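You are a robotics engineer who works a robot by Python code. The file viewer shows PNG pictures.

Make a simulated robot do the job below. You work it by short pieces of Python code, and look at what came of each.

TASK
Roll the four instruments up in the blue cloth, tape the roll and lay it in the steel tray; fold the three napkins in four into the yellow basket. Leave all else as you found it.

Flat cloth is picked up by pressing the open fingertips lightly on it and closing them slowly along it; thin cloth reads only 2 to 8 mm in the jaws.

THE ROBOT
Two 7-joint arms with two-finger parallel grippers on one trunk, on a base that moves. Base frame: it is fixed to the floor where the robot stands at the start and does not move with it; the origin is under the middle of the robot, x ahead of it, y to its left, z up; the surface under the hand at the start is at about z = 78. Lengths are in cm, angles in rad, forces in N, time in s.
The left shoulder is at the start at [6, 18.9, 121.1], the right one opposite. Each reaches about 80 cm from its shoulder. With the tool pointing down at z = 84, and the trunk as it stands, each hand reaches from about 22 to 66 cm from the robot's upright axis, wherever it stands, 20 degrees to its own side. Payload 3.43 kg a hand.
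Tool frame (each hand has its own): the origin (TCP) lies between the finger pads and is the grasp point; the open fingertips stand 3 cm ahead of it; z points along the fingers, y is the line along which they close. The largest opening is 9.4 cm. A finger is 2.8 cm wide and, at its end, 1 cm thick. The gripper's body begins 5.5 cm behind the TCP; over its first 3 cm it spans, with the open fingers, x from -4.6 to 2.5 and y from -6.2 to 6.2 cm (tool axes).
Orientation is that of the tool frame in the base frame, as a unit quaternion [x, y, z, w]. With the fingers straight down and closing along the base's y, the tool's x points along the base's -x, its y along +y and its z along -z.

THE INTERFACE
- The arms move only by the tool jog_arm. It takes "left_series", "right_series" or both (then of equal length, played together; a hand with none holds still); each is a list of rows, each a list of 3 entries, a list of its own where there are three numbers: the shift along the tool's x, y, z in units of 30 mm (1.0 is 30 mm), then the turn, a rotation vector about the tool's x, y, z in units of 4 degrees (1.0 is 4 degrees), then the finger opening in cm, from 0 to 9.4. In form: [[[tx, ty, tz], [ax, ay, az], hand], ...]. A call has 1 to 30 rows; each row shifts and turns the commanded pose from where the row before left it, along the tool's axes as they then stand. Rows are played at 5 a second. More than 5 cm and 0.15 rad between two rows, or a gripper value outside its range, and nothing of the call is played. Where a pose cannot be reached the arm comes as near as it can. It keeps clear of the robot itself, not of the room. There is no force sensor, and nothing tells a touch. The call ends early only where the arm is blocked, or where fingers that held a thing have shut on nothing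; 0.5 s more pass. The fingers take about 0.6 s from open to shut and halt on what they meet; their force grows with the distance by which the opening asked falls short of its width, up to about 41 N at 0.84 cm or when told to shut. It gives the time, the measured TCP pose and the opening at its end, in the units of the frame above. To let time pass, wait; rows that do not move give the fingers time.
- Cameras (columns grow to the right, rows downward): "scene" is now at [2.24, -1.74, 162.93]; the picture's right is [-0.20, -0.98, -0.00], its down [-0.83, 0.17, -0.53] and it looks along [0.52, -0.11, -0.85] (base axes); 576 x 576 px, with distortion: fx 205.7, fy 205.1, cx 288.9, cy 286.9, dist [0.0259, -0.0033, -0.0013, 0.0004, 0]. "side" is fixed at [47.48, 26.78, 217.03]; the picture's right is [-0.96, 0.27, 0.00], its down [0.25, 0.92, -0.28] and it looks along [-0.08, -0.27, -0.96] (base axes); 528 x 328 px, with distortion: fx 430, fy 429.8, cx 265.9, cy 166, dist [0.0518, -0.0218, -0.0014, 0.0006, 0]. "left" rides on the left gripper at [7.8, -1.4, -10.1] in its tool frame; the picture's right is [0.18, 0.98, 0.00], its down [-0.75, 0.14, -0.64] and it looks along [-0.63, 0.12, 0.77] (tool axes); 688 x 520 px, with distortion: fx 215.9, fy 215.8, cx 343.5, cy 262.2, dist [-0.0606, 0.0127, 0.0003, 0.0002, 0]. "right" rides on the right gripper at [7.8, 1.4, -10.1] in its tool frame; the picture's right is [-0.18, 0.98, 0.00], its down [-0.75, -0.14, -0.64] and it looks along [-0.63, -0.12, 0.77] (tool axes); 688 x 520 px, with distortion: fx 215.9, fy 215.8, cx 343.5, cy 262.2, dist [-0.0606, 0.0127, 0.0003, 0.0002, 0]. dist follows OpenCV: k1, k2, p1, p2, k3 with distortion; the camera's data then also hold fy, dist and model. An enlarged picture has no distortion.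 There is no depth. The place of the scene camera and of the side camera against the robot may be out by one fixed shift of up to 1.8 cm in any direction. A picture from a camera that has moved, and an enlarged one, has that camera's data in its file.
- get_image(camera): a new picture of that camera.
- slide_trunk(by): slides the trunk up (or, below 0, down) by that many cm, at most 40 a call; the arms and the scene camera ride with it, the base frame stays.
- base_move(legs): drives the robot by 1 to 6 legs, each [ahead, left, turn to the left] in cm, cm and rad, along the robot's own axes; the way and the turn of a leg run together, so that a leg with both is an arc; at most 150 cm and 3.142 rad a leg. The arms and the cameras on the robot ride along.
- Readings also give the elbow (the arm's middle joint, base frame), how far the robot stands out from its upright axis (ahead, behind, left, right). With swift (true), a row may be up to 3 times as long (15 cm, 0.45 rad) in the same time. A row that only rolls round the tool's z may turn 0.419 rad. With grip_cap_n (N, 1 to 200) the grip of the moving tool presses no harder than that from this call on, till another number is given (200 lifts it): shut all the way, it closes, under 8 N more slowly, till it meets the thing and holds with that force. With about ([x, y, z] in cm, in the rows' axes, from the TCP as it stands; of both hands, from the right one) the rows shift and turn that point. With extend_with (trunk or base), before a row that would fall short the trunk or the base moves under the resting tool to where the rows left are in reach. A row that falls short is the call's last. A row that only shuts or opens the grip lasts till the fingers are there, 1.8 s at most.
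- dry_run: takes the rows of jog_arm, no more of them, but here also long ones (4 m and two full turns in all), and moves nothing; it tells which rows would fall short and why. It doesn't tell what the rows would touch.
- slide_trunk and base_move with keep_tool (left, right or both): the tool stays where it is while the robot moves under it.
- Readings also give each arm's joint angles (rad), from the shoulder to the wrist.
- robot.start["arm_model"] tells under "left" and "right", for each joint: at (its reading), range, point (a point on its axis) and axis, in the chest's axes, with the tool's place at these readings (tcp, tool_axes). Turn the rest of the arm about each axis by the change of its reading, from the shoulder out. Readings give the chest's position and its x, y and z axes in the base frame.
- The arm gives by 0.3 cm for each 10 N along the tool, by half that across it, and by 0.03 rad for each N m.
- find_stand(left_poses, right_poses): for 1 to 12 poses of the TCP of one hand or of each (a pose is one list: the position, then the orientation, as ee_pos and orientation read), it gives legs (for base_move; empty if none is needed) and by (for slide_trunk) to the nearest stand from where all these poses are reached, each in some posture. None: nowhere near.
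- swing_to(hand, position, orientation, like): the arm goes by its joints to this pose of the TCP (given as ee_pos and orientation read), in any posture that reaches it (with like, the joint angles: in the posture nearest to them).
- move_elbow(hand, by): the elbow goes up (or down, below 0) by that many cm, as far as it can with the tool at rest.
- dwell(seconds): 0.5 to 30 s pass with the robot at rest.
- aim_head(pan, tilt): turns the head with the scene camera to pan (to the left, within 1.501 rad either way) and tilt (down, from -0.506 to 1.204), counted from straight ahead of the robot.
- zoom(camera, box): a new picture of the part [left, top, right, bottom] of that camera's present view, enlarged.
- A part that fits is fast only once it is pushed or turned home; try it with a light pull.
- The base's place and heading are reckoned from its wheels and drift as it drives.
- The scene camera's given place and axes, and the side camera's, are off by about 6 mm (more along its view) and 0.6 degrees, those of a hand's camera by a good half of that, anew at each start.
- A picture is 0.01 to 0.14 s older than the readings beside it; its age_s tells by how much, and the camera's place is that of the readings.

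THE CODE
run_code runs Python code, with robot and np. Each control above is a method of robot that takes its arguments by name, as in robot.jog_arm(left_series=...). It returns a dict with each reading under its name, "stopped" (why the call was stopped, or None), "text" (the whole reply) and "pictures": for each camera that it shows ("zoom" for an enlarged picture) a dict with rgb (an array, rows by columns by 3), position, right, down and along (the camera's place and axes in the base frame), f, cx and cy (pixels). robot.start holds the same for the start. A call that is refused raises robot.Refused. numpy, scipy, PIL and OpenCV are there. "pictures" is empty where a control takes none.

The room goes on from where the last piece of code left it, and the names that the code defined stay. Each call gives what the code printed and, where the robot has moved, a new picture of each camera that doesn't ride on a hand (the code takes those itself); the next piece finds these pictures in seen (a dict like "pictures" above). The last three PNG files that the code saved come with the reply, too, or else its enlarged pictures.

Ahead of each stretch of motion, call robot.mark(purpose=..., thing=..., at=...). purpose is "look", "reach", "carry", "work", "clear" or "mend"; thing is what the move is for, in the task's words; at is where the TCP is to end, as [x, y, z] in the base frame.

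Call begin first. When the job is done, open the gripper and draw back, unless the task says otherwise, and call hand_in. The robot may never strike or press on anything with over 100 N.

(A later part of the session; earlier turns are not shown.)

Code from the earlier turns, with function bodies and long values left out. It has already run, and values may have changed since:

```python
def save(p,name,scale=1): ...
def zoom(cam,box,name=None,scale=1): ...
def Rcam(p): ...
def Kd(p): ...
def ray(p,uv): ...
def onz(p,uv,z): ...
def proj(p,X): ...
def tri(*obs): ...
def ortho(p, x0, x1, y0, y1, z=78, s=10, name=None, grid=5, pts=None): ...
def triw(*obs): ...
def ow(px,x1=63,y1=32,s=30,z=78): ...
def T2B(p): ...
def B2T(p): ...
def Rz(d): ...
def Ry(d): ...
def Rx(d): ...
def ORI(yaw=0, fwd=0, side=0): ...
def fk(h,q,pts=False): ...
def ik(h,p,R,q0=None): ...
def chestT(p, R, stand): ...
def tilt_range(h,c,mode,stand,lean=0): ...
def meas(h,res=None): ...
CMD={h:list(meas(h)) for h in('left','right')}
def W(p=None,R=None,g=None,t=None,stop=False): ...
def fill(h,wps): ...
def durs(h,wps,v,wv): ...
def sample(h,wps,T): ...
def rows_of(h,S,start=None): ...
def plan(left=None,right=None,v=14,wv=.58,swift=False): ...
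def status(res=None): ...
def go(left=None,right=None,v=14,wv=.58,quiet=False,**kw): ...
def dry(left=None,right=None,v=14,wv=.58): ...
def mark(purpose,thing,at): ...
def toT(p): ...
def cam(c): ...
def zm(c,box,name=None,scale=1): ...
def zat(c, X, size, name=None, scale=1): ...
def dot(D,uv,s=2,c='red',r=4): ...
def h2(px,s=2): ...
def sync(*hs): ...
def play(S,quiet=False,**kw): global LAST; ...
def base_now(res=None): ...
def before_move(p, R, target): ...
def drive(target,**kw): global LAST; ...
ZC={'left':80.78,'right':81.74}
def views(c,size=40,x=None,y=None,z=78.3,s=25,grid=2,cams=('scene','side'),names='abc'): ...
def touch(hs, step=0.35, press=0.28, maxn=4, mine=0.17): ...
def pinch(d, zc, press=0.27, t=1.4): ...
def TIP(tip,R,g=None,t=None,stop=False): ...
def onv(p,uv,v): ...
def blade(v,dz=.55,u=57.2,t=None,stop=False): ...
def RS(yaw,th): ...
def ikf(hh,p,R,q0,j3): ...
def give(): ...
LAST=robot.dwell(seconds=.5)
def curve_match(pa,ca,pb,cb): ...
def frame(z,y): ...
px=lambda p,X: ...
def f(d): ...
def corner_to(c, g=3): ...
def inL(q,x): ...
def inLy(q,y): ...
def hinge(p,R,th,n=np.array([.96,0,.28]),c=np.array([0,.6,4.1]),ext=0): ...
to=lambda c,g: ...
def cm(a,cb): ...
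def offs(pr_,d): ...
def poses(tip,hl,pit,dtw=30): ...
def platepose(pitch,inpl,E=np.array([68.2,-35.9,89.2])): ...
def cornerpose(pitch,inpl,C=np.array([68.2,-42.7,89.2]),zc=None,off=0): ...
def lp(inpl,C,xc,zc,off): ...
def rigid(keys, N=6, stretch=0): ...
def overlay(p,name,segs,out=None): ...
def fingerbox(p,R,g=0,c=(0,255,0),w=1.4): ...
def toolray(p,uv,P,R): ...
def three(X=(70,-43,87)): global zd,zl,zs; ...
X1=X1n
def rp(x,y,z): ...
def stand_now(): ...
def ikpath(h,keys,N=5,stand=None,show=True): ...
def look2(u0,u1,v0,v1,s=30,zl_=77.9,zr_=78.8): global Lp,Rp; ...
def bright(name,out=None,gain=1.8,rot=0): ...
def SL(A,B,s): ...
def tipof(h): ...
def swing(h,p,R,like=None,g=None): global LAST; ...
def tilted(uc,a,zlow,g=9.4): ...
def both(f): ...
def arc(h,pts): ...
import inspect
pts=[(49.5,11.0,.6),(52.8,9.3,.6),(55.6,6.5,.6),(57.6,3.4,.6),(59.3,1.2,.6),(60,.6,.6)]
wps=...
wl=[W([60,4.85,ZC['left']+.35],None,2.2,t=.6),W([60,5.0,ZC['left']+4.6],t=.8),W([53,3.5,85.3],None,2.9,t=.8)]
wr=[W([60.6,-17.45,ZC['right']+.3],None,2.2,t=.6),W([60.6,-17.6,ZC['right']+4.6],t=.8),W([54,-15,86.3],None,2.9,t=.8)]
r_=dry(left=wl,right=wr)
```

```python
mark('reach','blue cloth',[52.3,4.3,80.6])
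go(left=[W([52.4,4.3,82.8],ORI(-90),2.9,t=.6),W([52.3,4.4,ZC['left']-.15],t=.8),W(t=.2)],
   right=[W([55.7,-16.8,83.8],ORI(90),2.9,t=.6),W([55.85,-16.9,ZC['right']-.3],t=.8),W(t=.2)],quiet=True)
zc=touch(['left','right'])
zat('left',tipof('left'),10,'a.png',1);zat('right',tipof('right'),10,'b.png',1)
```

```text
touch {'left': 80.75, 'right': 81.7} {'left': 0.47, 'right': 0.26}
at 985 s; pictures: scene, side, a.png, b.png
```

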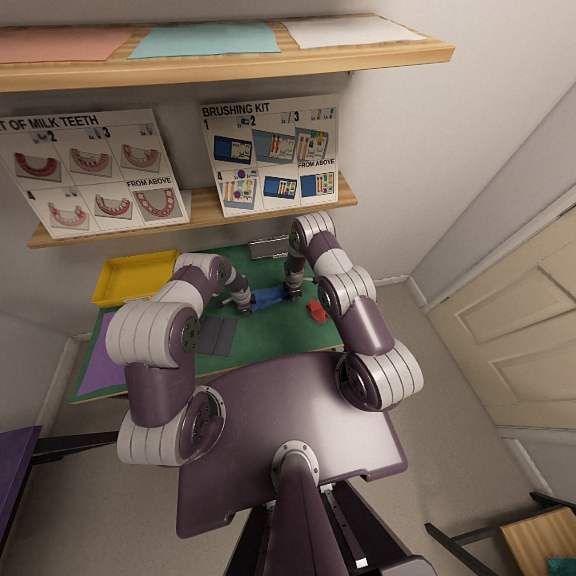

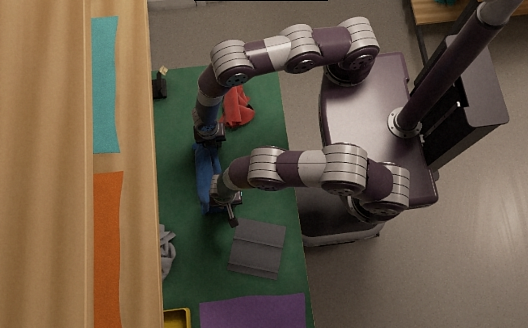

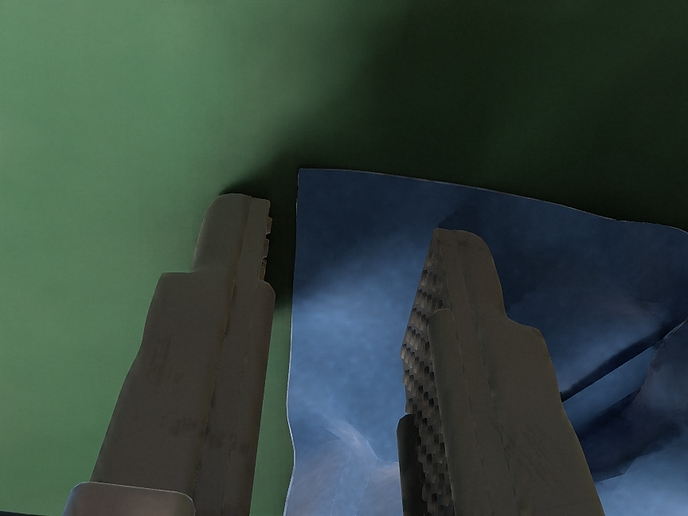

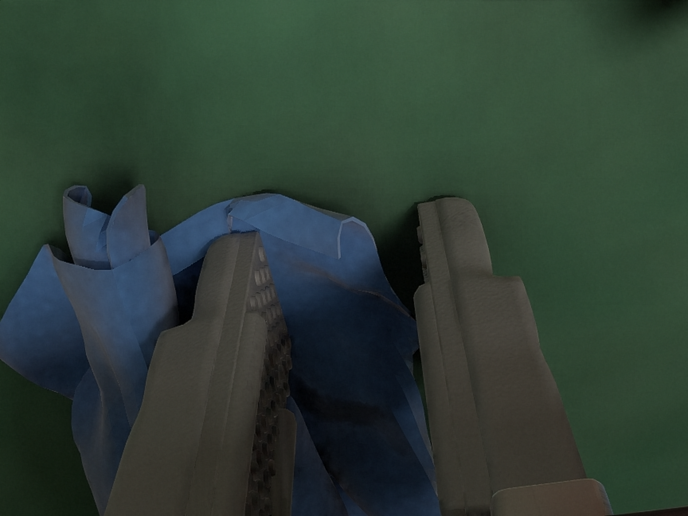

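```python
mark('work','blue cloth',[53.5,4.4,80.6])
pinch({'left':[1.2,0],'right':[.9,0]},zc,t=1.2)
if min(LAST['left_grip_width'],LAST['right_grip_width'])>.08:
    go(left=[W([53.6,4.5,ZC['left']+1.3],t=.8),W(t=.6)],right=[W([55.6,-17.0,ZC['right']+1.0],t=.8),W([54.2,-17.2,ZC['right']+1.3],t=.6)])
zat('left',tipof('left')+[2,0,0],14,'a.png',1.2);zat('right',tipof('right')+[2,0,0],14,'b.png',1.2)
zat('scene',[57,-6,79],34,'c.png',1.5)
```

```text
l p [53.18  4.35 80.78] err [-0.32 -0.05  0.3 ] aerr 0.005 g 0.66 q [-0.25  0.84  0.92  0.99 -0.    0.4  -1.31] elb [ 40.   8. 125.]
r p [ 56.44 -16.95  81.7 ] err [-0.31 -0.05  0.27] aerr 0.005 g 0.49 q [-0.15  1.28 -0.03  1.59 -0.02  0.3  -1.4 ] elb [ 45. -19. 127.]
t 987.3 stopped None base [7.47, -5.59, -0.138] chest [7.41, -5.53, 120.55]
l p [53.64  4.51 81.93] err [ 0.04  0.01 -0.15] aerr 0.004 g 0.66 q [-0.25  0.79  0.92  1.02 -0.01  0.4  -1.32] elb [ 40.   8. 126.]
r p [ 54.15 -17.2   82.93] err [-0.05 -0.   -0.11] aerr 0.006 g 0.46 q [-0.15  1.19  0.01  1.72 -0.    0.23 -1.41] elb [ 45. -19. 129.]
t 989.1 stopped None base [7.48, -5.59, -0.138] chest [7.8, -5.55, 120.54]
at 989 s; pictures: scene, side, a.png, b.png, c.png
```

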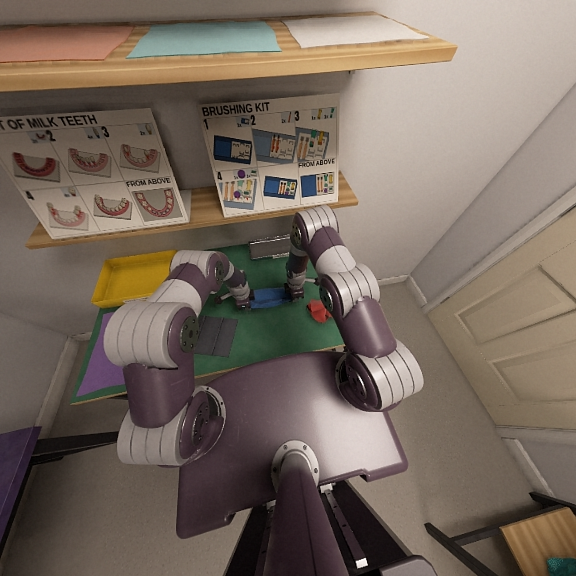

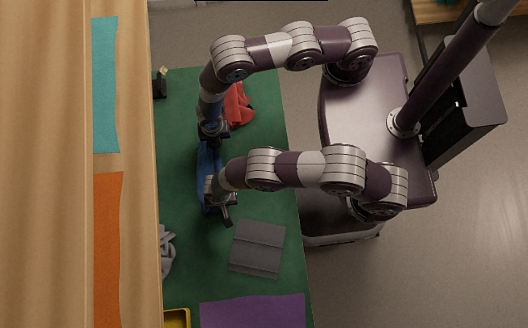

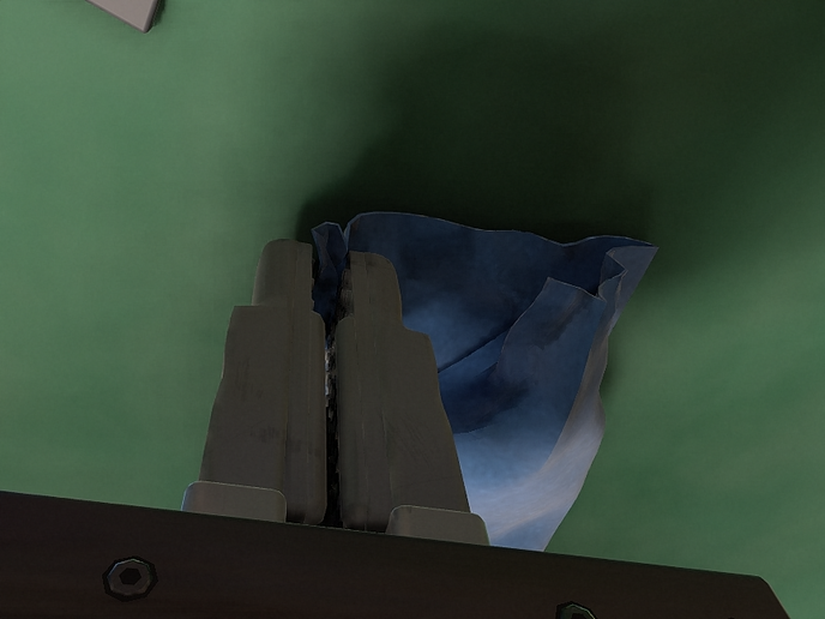

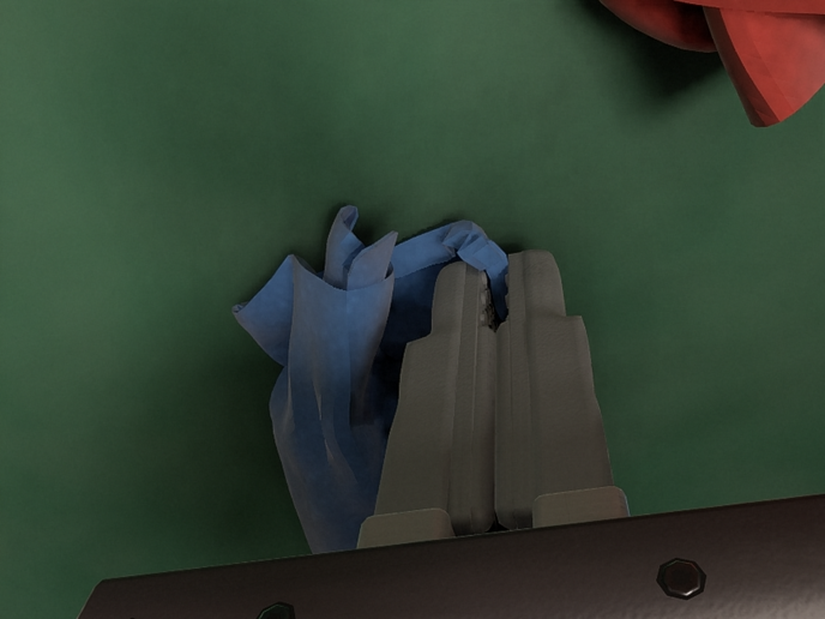

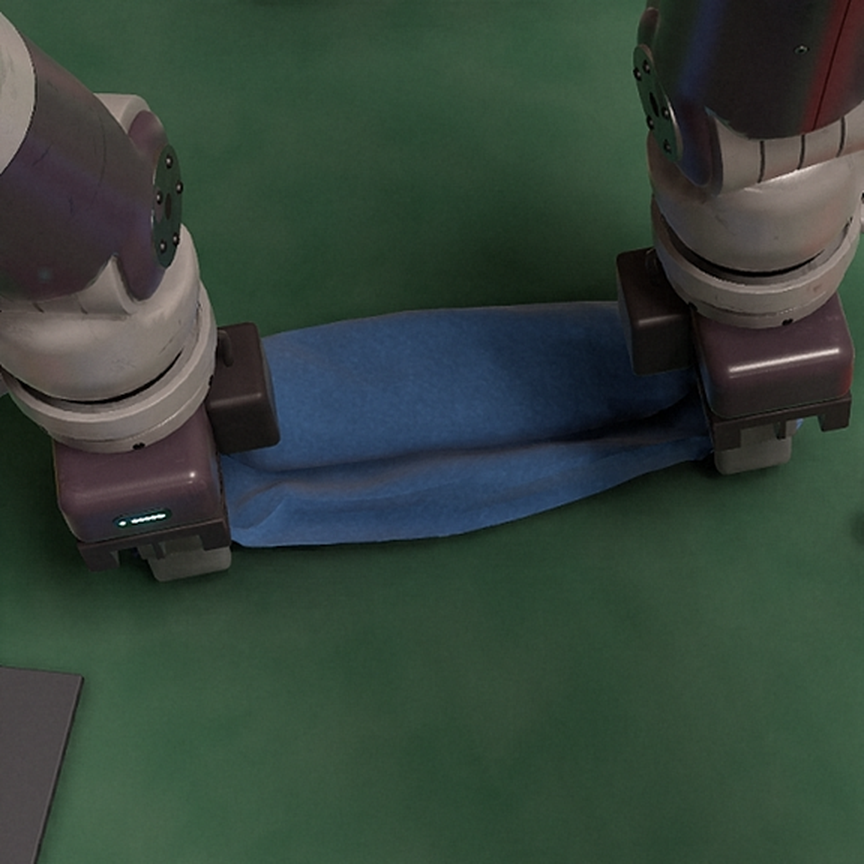

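```python
st=(16.2,-4.4,0,120.5)
V={'left':4.6,'right':-17.3}
for h in ('left','right'):
    ks=[(CMD[h][0],CMD[h][1])]+[(w['p'],w['R']) for w in arc(h,[(55,3.6,-5,0),(58,5,-14,0),(62,4,-24,0),(64,2.5,-28,0)])]
    ikpath(h,ks,1,stand=st)
```

```text
l [53.6  4.5 82.1] [-0.31  0.6   1.09  1.25  0.    0.2  -1.26] 0.0
l [55.3  4.6 84.4] [-0.28  0.61  1.01  1.21  0.06  0.4  -1.35] 0.0
l [58.7  4.6 85.7] [-0.23  0.79  0.82  1.04  0.08  0.73 -1.41] 0.0
l [63.2  4.6 84.5] [-0.2   1.44 -0.21  1.36  0.1   0.92 -1.44] 1.13
l [65.4  4.6 82.9] [-0.19  1.5  -0.21  1.27  0.11  0.92 -1.46] 3.24
r [ 54.2 -17.2  83. ] [-0.19  1.08  0.12  1.97 -0.03 -0.03 -1.35] 0.0
r [ 55.9 -17.3  85.2] [-0.16  1.06  0.06  1.91  0.08  0.2  -1.48] 0.0
r [ 59.3 -17.3  86.6] [-0.14  1.16 -0.04  1.68  0.06  0.59 -1.49] 0.0
r [ 63.8 -17.3  85.4] [-0.12  1.42 -0.21  1.39  0.06  0.92 -1.5 ] 1.2
r [ 66.  -17.3  83.8] [-0.11  1.48 -0.22  1.3   0.06  0.92 -1.5 ] 3.3
at 989 s; pictures: none, as the robot has not moved
```

```python
mark('work','blue cloth',[62,4.6,84])
drive((17.0,-4.4,0),keep_tool='both')
for h in CMD: CMD[h][2]=0
V={'left':4.6,'right':-17.3}
wps=both(lambda h:arc(h,[(54.4,3.0,-3,.8),(56.5,4.6,-8,.6),(59.3,4.6,-13,.6),(61.6,3.6,-15,.8)]))
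r_=dry(**wps)
if 'every row' in r_['text']:
    go(**wps)
    zat('left',[60,2,80],16,'a.png',1.2);zat('right',[60.5,-15,81],16,'b.png',1.2)
    zat('scene',[59,-6,80],32,'c.png',1.5)
```

```text
base now [ 1.7332e+01 -4.1270e+00  1.0000e-03] None
l p [53.79  4.47 81.9 ] err [0. 0. 0.] aerr 0.000 g 0.66 q [-0.32  0.55  1.17  1.24 -0.02  0.19 -1.23] elb [ 45.   7. 128.]
r p [ 54.32 -17.22  82.96] err [0. 0. 0.] aerr 0.000 g 0.46 q [-0.19  1.05  0.15  2.   -0.   -0.06 -1.38] elb [ 53. -18. 131.]
t 992.3 stopped None base [16.6, -6.47, -0.137] chest [16.74, -6.72, 120.51]
14 rows; every row is in reach
l p [62.34  4.61 84.31] err [-0.04  0.01  0.03] aerr 0.009 g 0.63 q [-0.22  0.9   0.78  0.9   0.07  0.81 -1.4 ] elb [ 50.   8. 125.]
r p [ 62.93 -17.25  85.17] err [-0.05  0.05  0.02] aerr 0.004 g 0.46 q [-0.13  1.23 -0.04  1.53  0.05  0.67 -1.48] elb [ 54. -19. 128.]
t 995.8 stopped None base [16.59, -6.47, -0.137] chest [16.73, -6.72, 120.51]
at 996 s; pictures: scene, side, a.png, b.png, c.png
```

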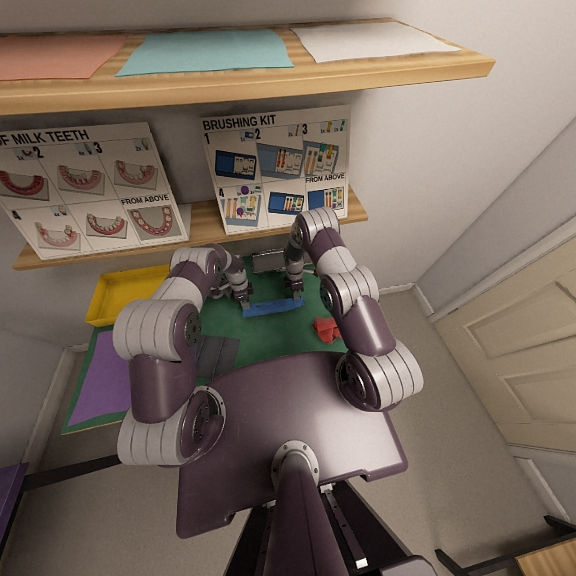

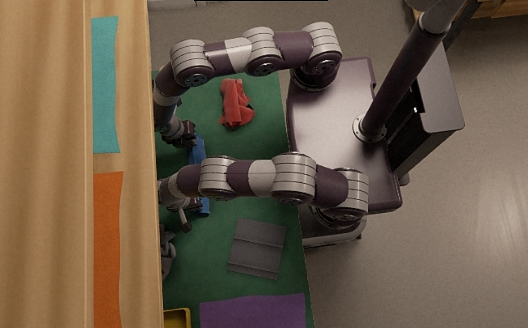

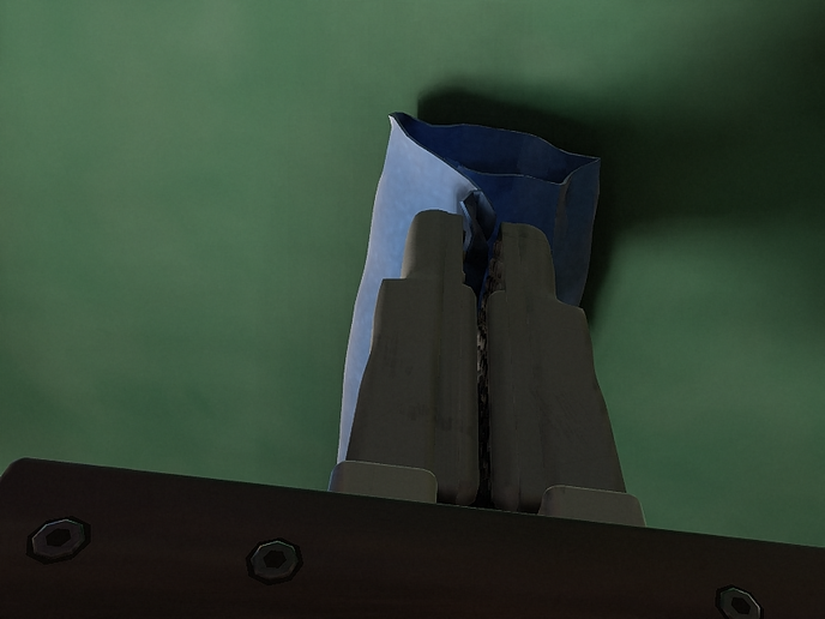

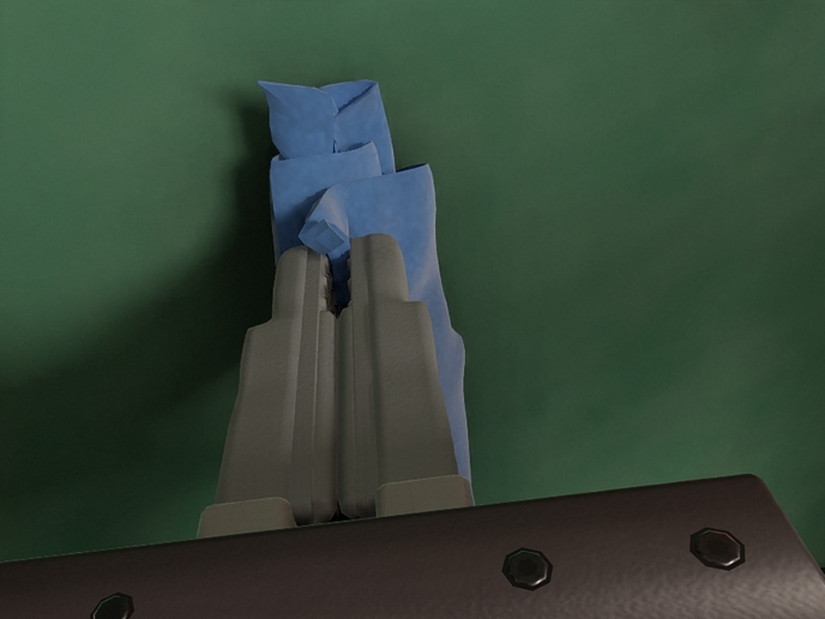

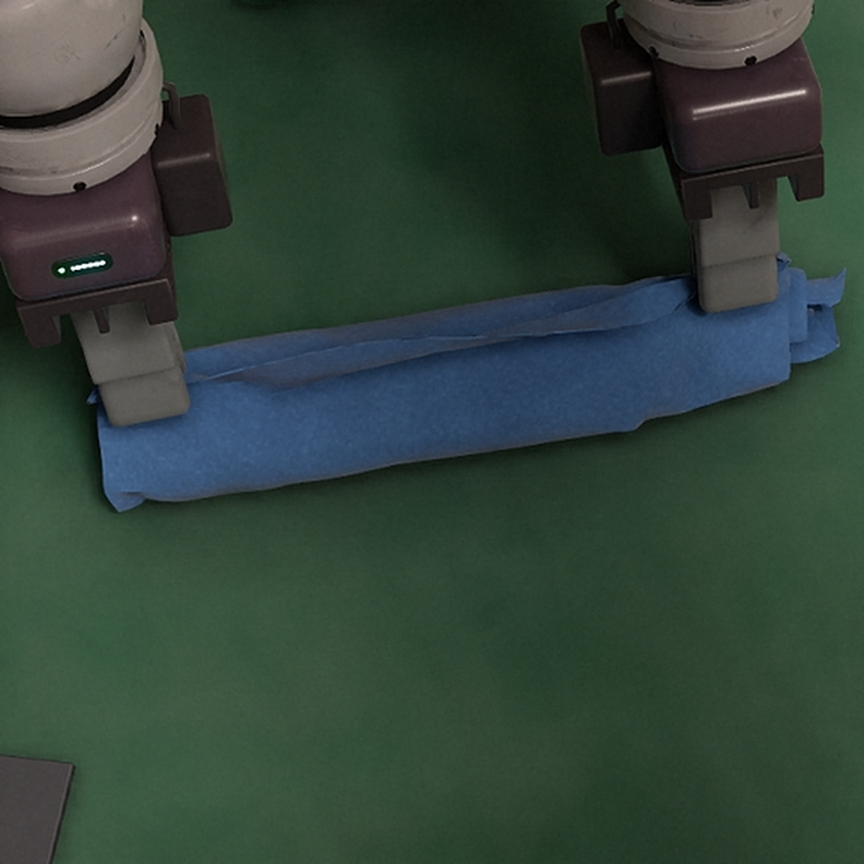

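```python
wps=both(lambda h:arc(h,[(62.6,2.9,-15,.6),(63.2,2.3,-15,.8)]))
r_=dry(**wps)
if 'every row' in r_['text']:
    go(**wps)
    zat('left',[61,2,80],16,'a.png',1.2);zat('right',[61.5,-15,81],16,'b.png',1.2)
    zs=zat('scene',[60,-6,80],32);ortho(zs,52,70,-23,11,z=80.3,s=32,name='c.png',grid=2)
```

```text
7 rows; every row is in reach
l p [63.95  4.6  83.03] err [-0.02  0.    0.05] aerr 0.007 g 0.63 q [-0.22  1.02  0.66  0.87  0.07  0.84 -1.4 ] elb [ 51.   8. 124.]
r p [ 64.47 -17.25  83.87] err [-0.1   0.05  0.02] aerr 0.006 g 0.46 q [-0.13  1.3  -0.04  1.42  0.04  0.72 -1.48] elb [ 54. -19. 126.]
t 997.6 stopped None base [16.59, -6.47, -0.137] chest [16.73, -6.72, 120.51]
at 998 s; pictures: scene, side, a.png, b.png, c.png
```

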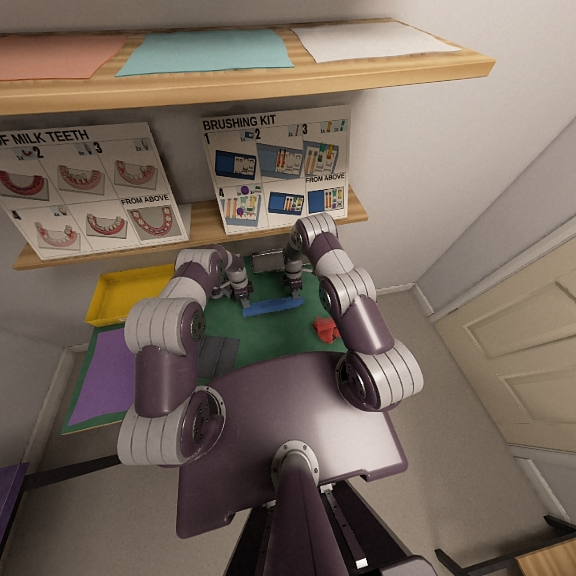

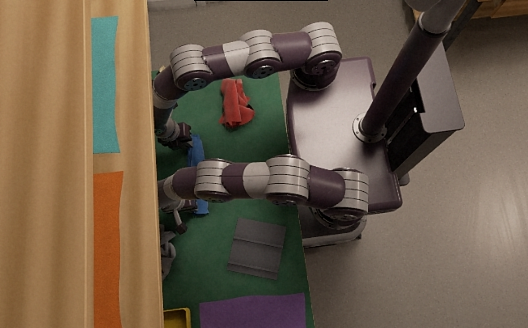

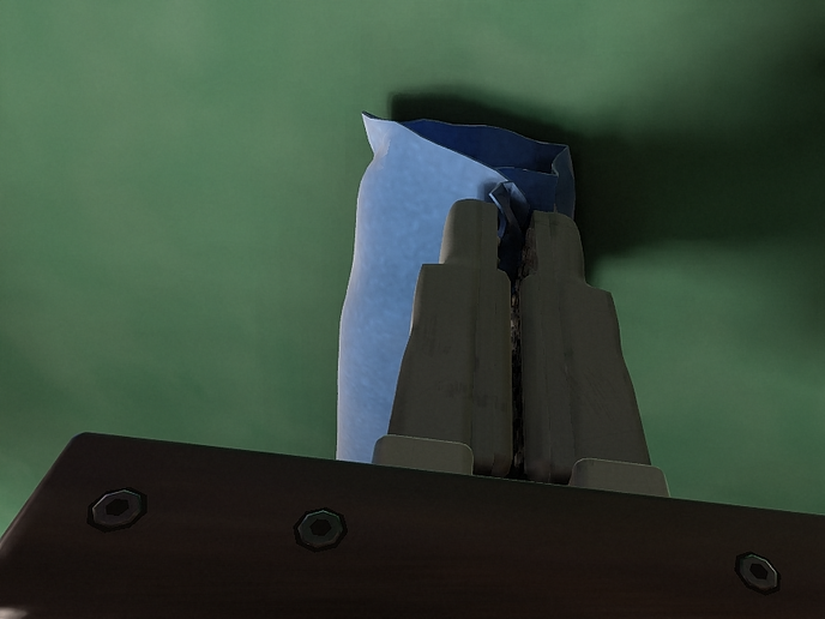

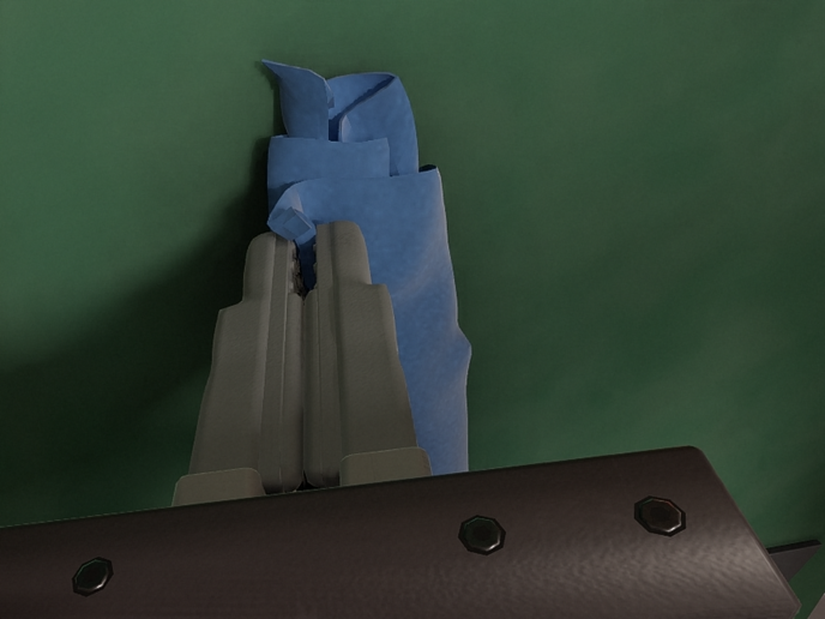

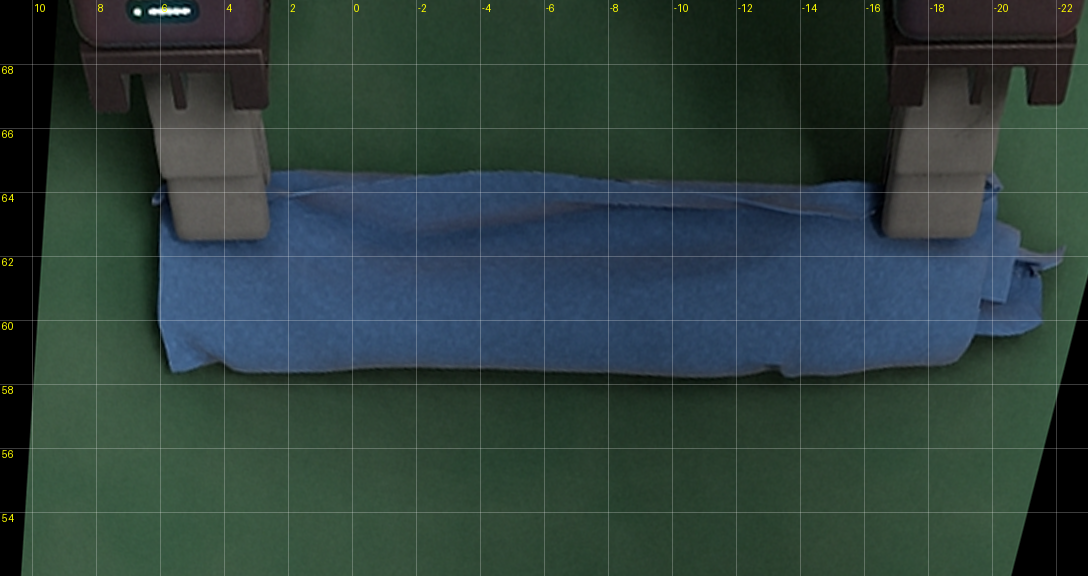

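```python
wps=both(lambda h:arc(h,[(62.6,1.9,-12,.6),(61.6,1.8,-9,.8)]))
r_=dry(**wps)
if 'every row' in r_['text']:
    go(**wps)
    zat('left',[61,2,80],16,'a.png',1.2);zat('right',[61.5,-15,81],16,'b.png',1.2)
    zs=zat('scene',[60,-6,80],32);ortho(zs,52,70,-23,11,z=80.3,s=32,name='c.png',grid=2)
```

```text
7 rows; every row is in reach
l p [62.01  4.65 82.57] err [-0.06  0.05  0.03] aerr 0.003 g 0.63 q [-0.23  0.88  0.79  1.    0.06  0.62 -1.4 ] elb [ 50.   8. 126.]
r p [ 62.62 -17.34  83.44] err [-0.05 -0.04  0.03] aerr 0.006 g 0.46 q [-0.14  1.2   0.03  1.59  0.05  0.48 -1.48] elb [ 54. -19. 128.]
t 1000.2 stopped None base [16.59, -6.47, -0.137] chest [16.71, -6.72, 120.51]
at 1000 s; pictures: scene, side, a.png, b.png, c.png
```

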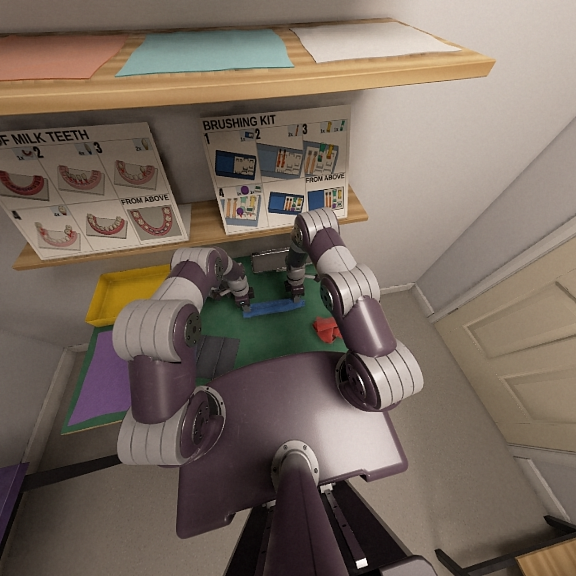

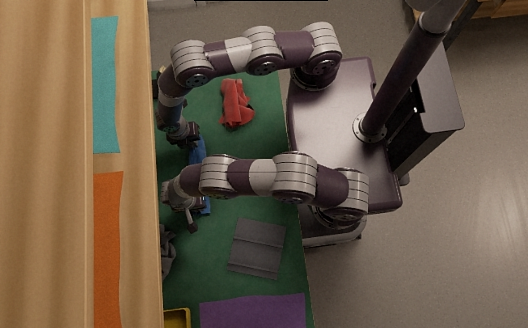

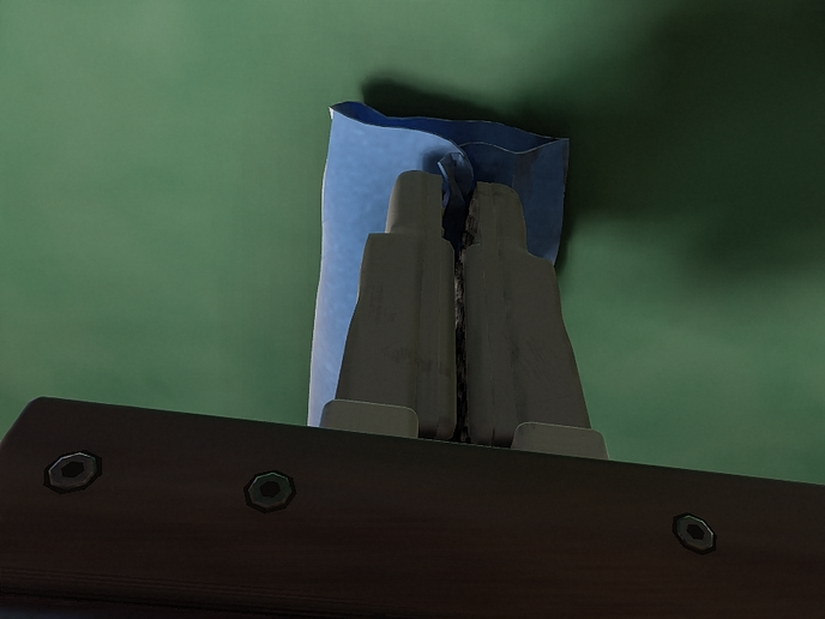

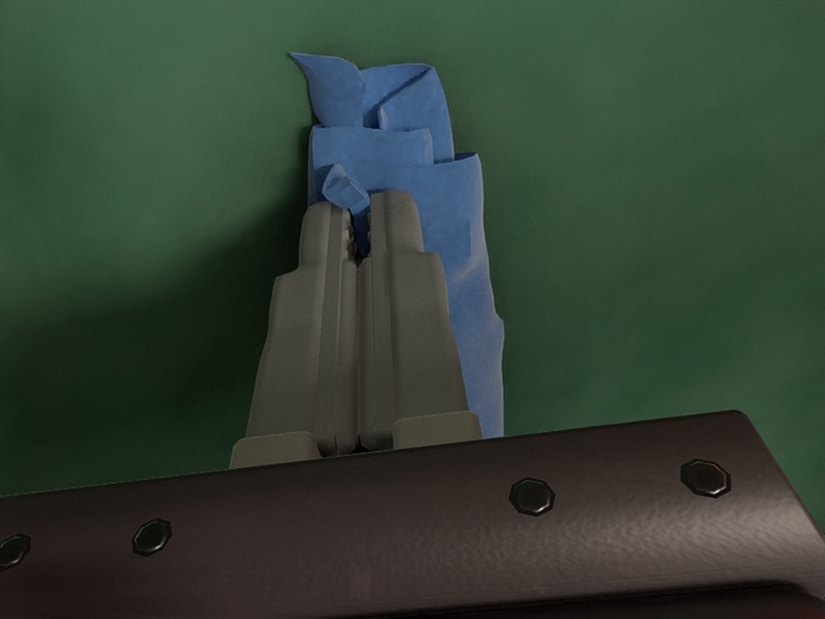

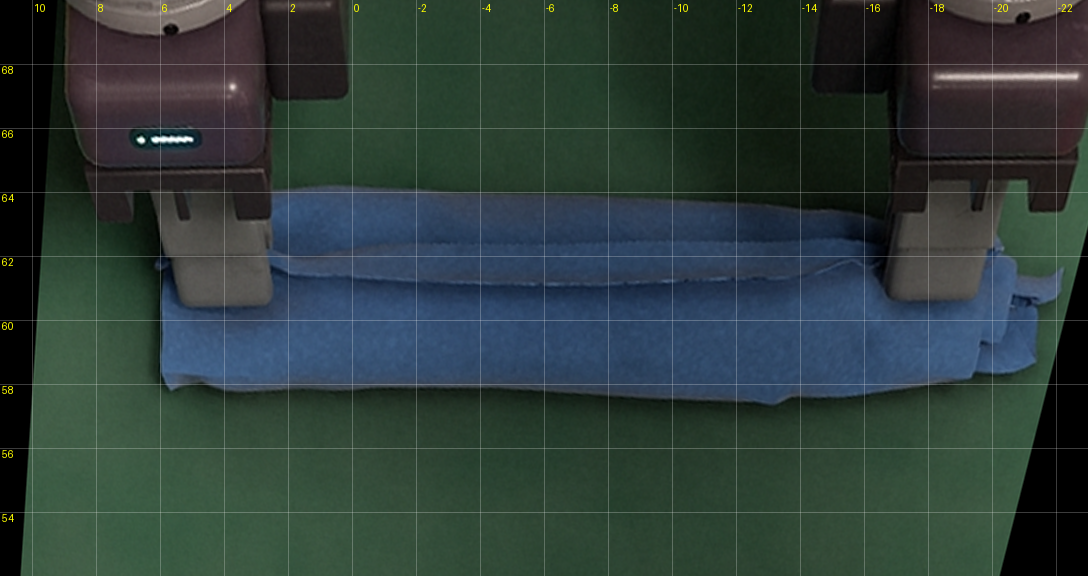

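```python
wps=both(lambda h:arc(h,[(60.2,1.75,-4,1.0)]))
wps['right'][-1]['stop']=True
go(**wps,quiet=True)
zs=zat('scene',[60,-6,80],32);ortho(zs,52,70,-23,11,z=80.3,s=32,name='a.png',grid=2)
mark('reach','tape',[62,-42,98])
wr=[W(g=1.7,t=.4)]+arc('right',[(60.2,3.2,-2,.6),(60,6,4,.6)])+[W([59,-28,94],ORI(90,20),2.6,t=1.0),W([62,-42,98],ORI(90,36),2.6,t=1.0)]
r_=dry(right=wr)
if 'every row' in r_['text']:
    go(right=wr)
    zs=zat('scene',[60,-6,80],32);ortho(zs,52,70,-23,11,z=80.3,s=32,name='b.png',grid=2)
    zr=zat('right',[70,-43.4,86.5],9,'c.png',2)
```

```text
18 rows; every row is in reach
l p [60.38  4.55 82.58] err [-0.03 -0.05  0.06] aerr 0.004 g 0.63 q [-0.25  0.77  0.89  1.1   0.04  0.44 -1.35] elb [ 49.   8. 127.]
r p [ 62.03 -42.01  97.95] err [ 0.03 -0.01 -0.05] aerr 0.007 g 2.71 q [ 0.61  0.37  0.73  1.75 -1.   -0.42 -1.13] elb [ 41. -36. 140.]
t 1006.8 stopped None base [16.59, -6.47, -0.137] chest [16.63, -6.78, 120.52]
at 1007 s; pictures: scene, side, a.png, b.png, c.png
```

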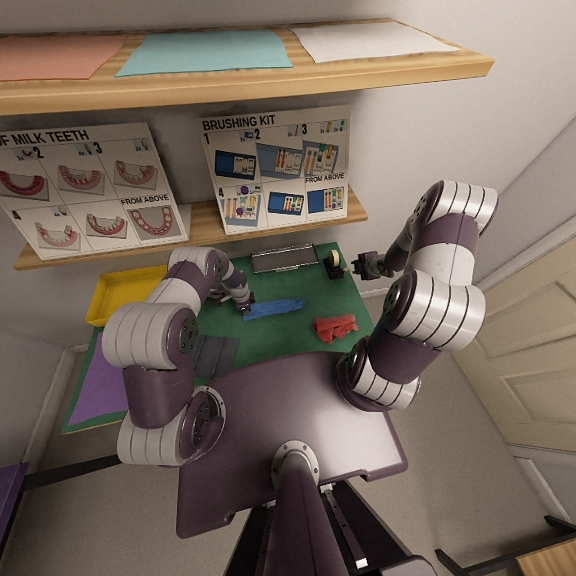

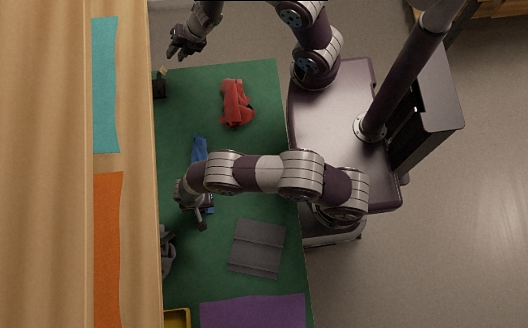

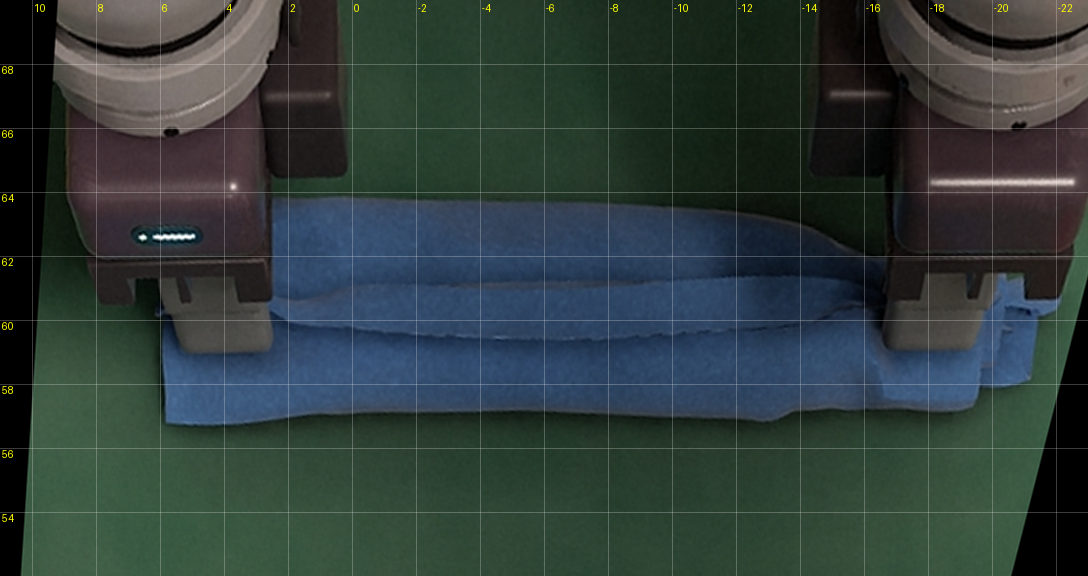

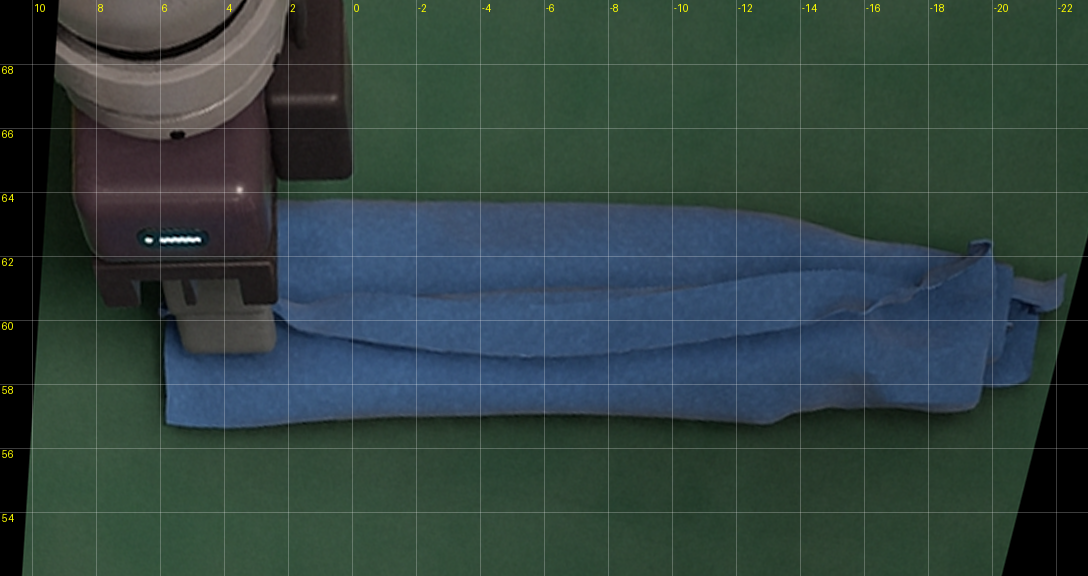

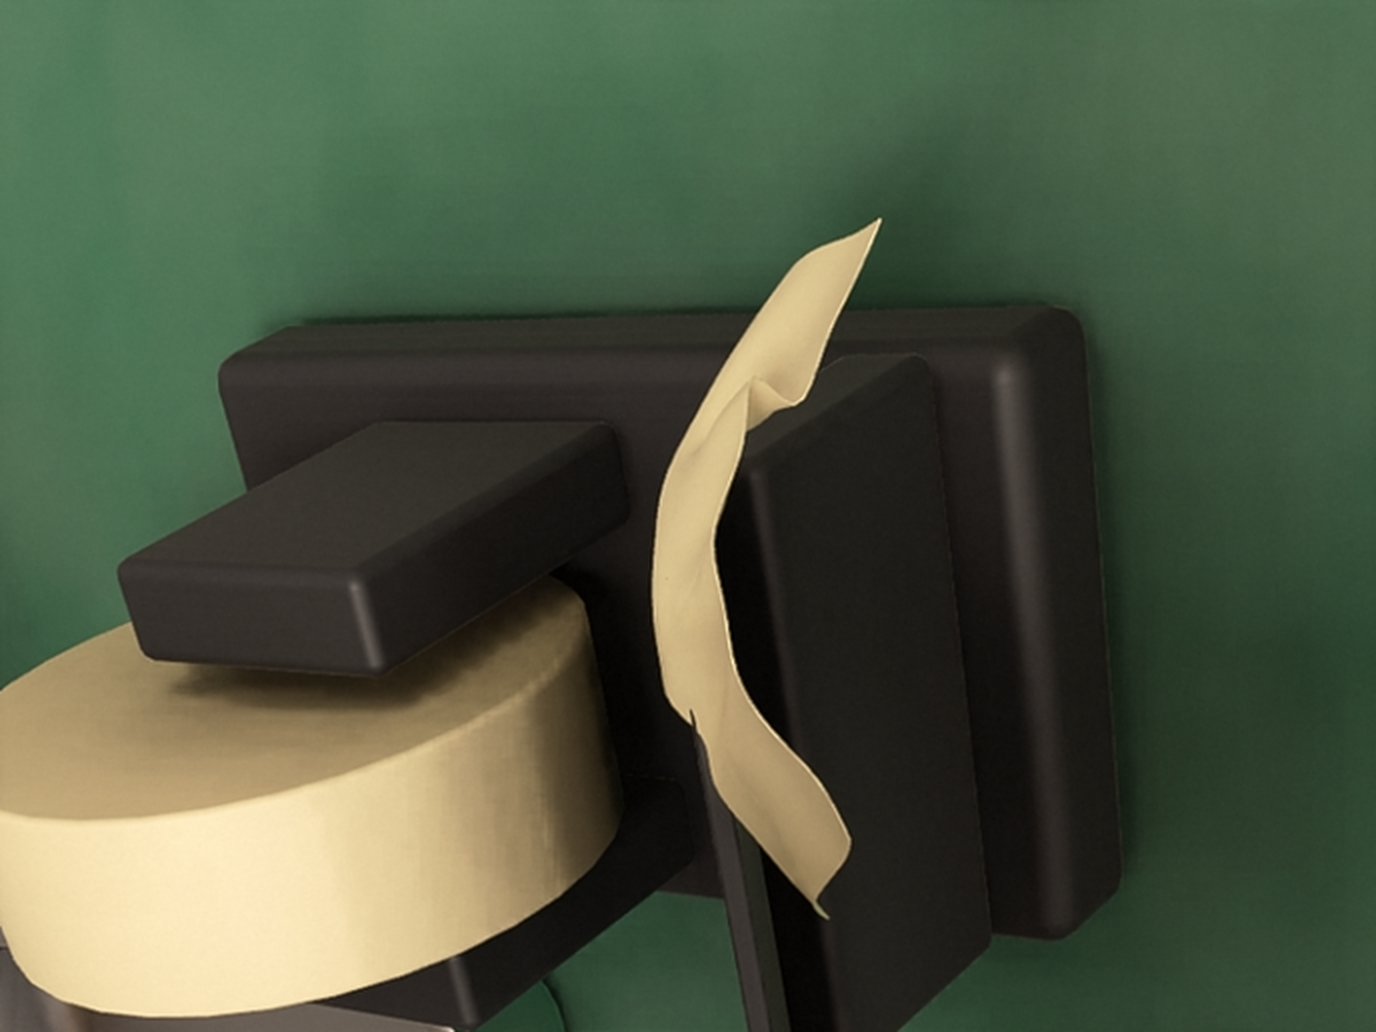

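```python
zr0=zr
zs0=zat('scene',[70,-43.4,86.5],10,'a.png',2)
zd0=zat('side',[70,-43.4,86.5],10,'b.png',2)
print(px(zr0,X1),px(zs0,X1),px(zd0,X1))
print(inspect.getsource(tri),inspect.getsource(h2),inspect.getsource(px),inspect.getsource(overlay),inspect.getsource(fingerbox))
```

```text
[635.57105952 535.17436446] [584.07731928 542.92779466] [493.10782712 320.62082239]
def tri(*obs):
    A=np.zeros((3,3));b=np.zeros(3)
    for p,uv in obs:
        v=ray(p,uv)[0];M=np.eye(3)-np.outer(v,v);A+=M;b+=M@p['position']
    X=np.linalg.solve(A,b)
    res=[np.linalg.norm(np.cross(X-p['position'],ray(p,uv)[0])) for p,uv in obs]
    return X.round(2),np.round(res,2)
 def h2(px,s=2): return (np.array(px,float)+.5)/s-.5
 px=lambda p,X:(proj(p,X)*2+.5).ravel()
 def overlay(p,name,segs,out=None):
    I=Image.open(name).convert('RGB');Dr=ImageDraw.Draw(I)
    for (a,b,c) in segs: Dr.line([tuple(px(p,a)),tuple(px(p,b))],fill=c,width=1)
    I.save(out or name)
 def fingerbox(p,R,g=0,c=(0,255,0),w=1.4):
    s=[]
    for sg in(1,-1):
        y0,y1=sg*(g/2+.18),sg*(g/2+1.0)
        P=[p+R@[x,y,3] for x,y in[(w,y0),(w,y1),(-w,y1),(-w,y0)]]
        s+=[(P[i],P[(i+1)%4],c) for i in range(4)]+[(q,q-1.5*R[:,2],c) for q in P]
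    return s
at 1007 s; pictures: a.png, b.png
```

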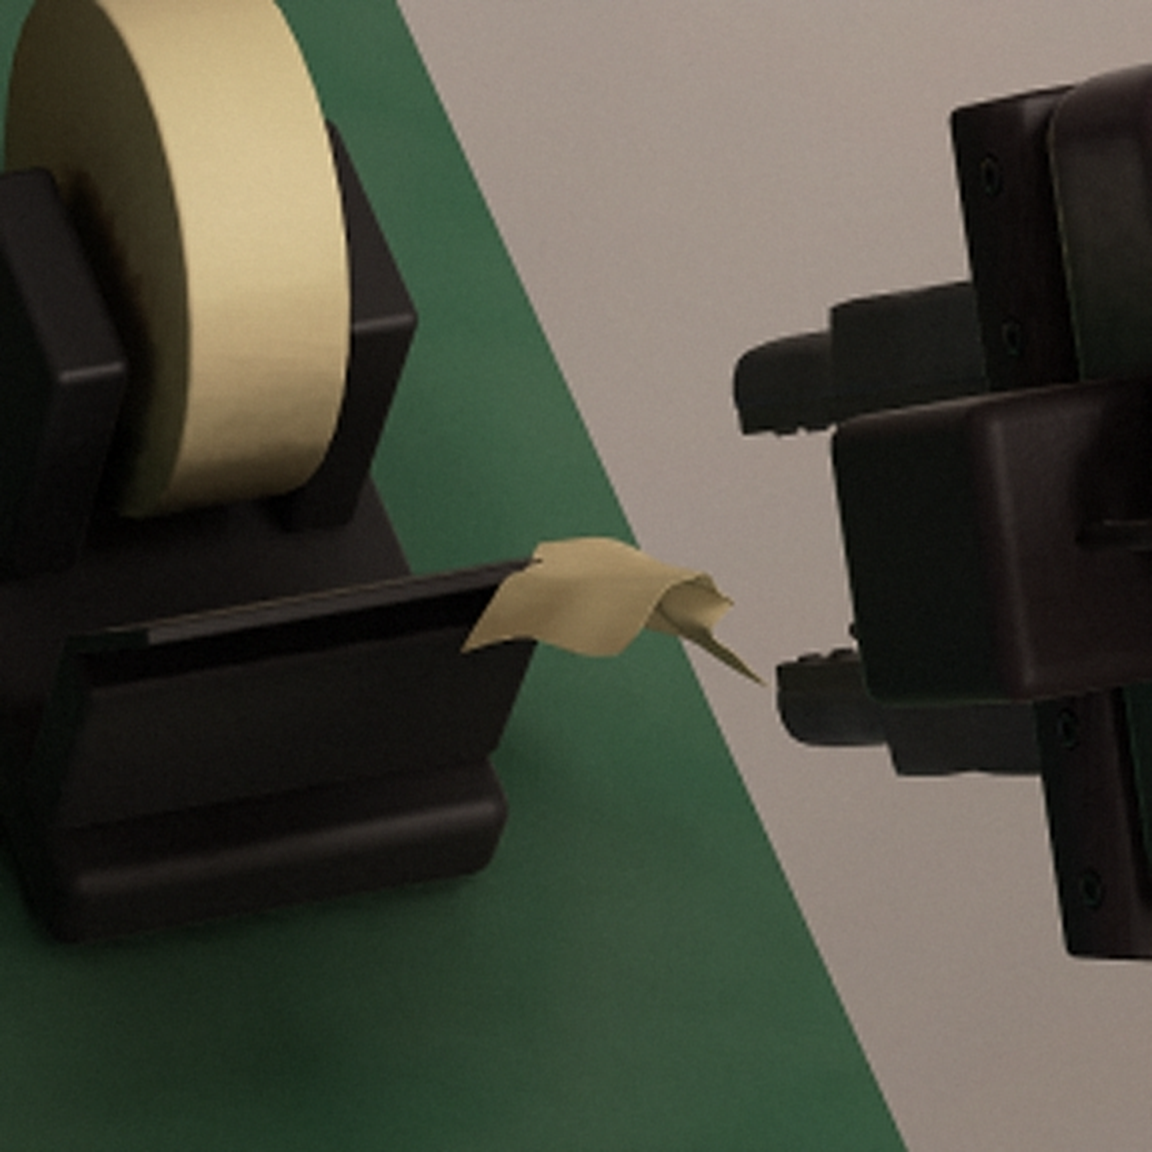

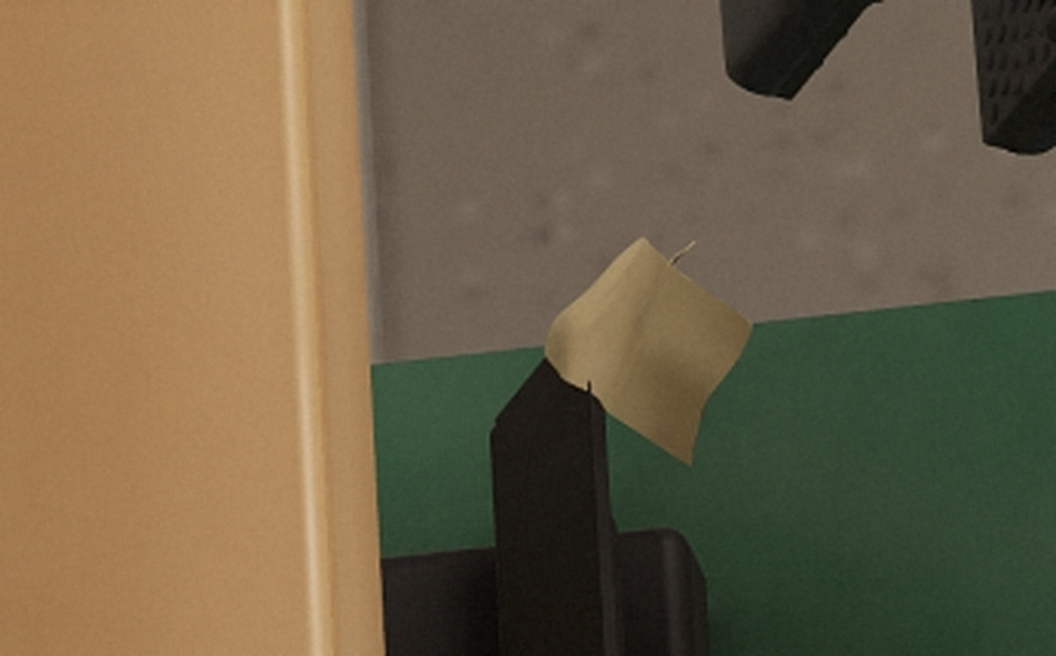

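```python
obs={'blade':((692,712),(541,560),(590,382)),'D':((828,917),(463,652),(691,464)),'C':((850,845),(612,654),(752,325)),'E':((752,382),(710,577),(643,238)),'F':((800,405),(733,602),None),'A':((880,220),(766,686),(694,242))}
Xb,_=tri((zs0,h2(obs['blade'][1])),(zd0,h2(obs['blade'][2])));print('scene+side',Xb,_)
for n,(a,b,c) in obs.items():
    print(n,'R+S',tri((zr0,h2(a)),(zs0,h2(b))),'R+D',tri((zr0,h2(a)),(zd0,h2(c))) if c else '', 'S+D',tri((zs0,h2(b)),(zd0,h2(c))) if c else '')
pr,Rr,g=meas('right')
for c,zz in (('scene',zs0),('side',zd0)):
    print(c,[px(zz,pr+Rr@[x,sg*(g/2+.18),3]).round() for sg in(1,-1) for x in(1.3,-1.3)])
print(zr0['position'])
```

```text
scene+side [ 68.69 -41.41  88.83] [0.32 0.32]
blade R+S (array([ 69.45, -42.24,  87.75]), array([0.11, 0.11])) R+D (array([ 69.15, -42.05,  87.5 ]), array([0.33, 0.33])) S+D (array([ 68.69, -41.41,  88.83]), array([0.32, 0.32]))
D R+S (array([ 68.04, -40.54,  88.02]), array([0.07, 0.07])) R+D (array([ 67.75, -40.35,  87.77]), array([0.35, 0.35])) S+D (array([ 67.28, -39.75,  89.06]), array([0.31, 0.31]))
C R+S (array([ 66.75, -41.89,  89.31]), array([0.07, 0.07])) R+D (array([ 66.45, -41.73,  89.09]), array([0.33, 0.33])) S+D (array([ 66.  , -41.08,  90.38]), array([0.28, 0.28]))
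E R+S (array([ 68.98, -44.75,  87.01]), array([0.28, 0.28])) R+D (array([ 68.31, -44.64,  86.98]), array([0.32, 0.32])) S+D (array([ 67.68, -43.37,  89.27]), array([0.29, 0.29]))
F R+S (array([ 68.21, -44.68,  87.45]), array([0.28, 0.28])) R+D  S+D 
A R+S (array([ 68.14, -45.61,  85.68]), array([0.06, 0.06])) R+D (array([ 67.88, -45.42,  85.4 ]), array([0.35, 0.35])) S+D (array([ 67.42, -44.76,  86.7 ]), array([0.31, 0.31]))
scene [array([938., 655.]), array([741., 689.]), array([903., 411.]), array([706., 445.])]
side [array([915., -11.]), array([928., 151.]), array([710., -59.]), array([723., 106.])]
[ 55.05936542 -49.81516315 105.18      ]
at 1007 s; pictures: none, as the robot has not moved
```

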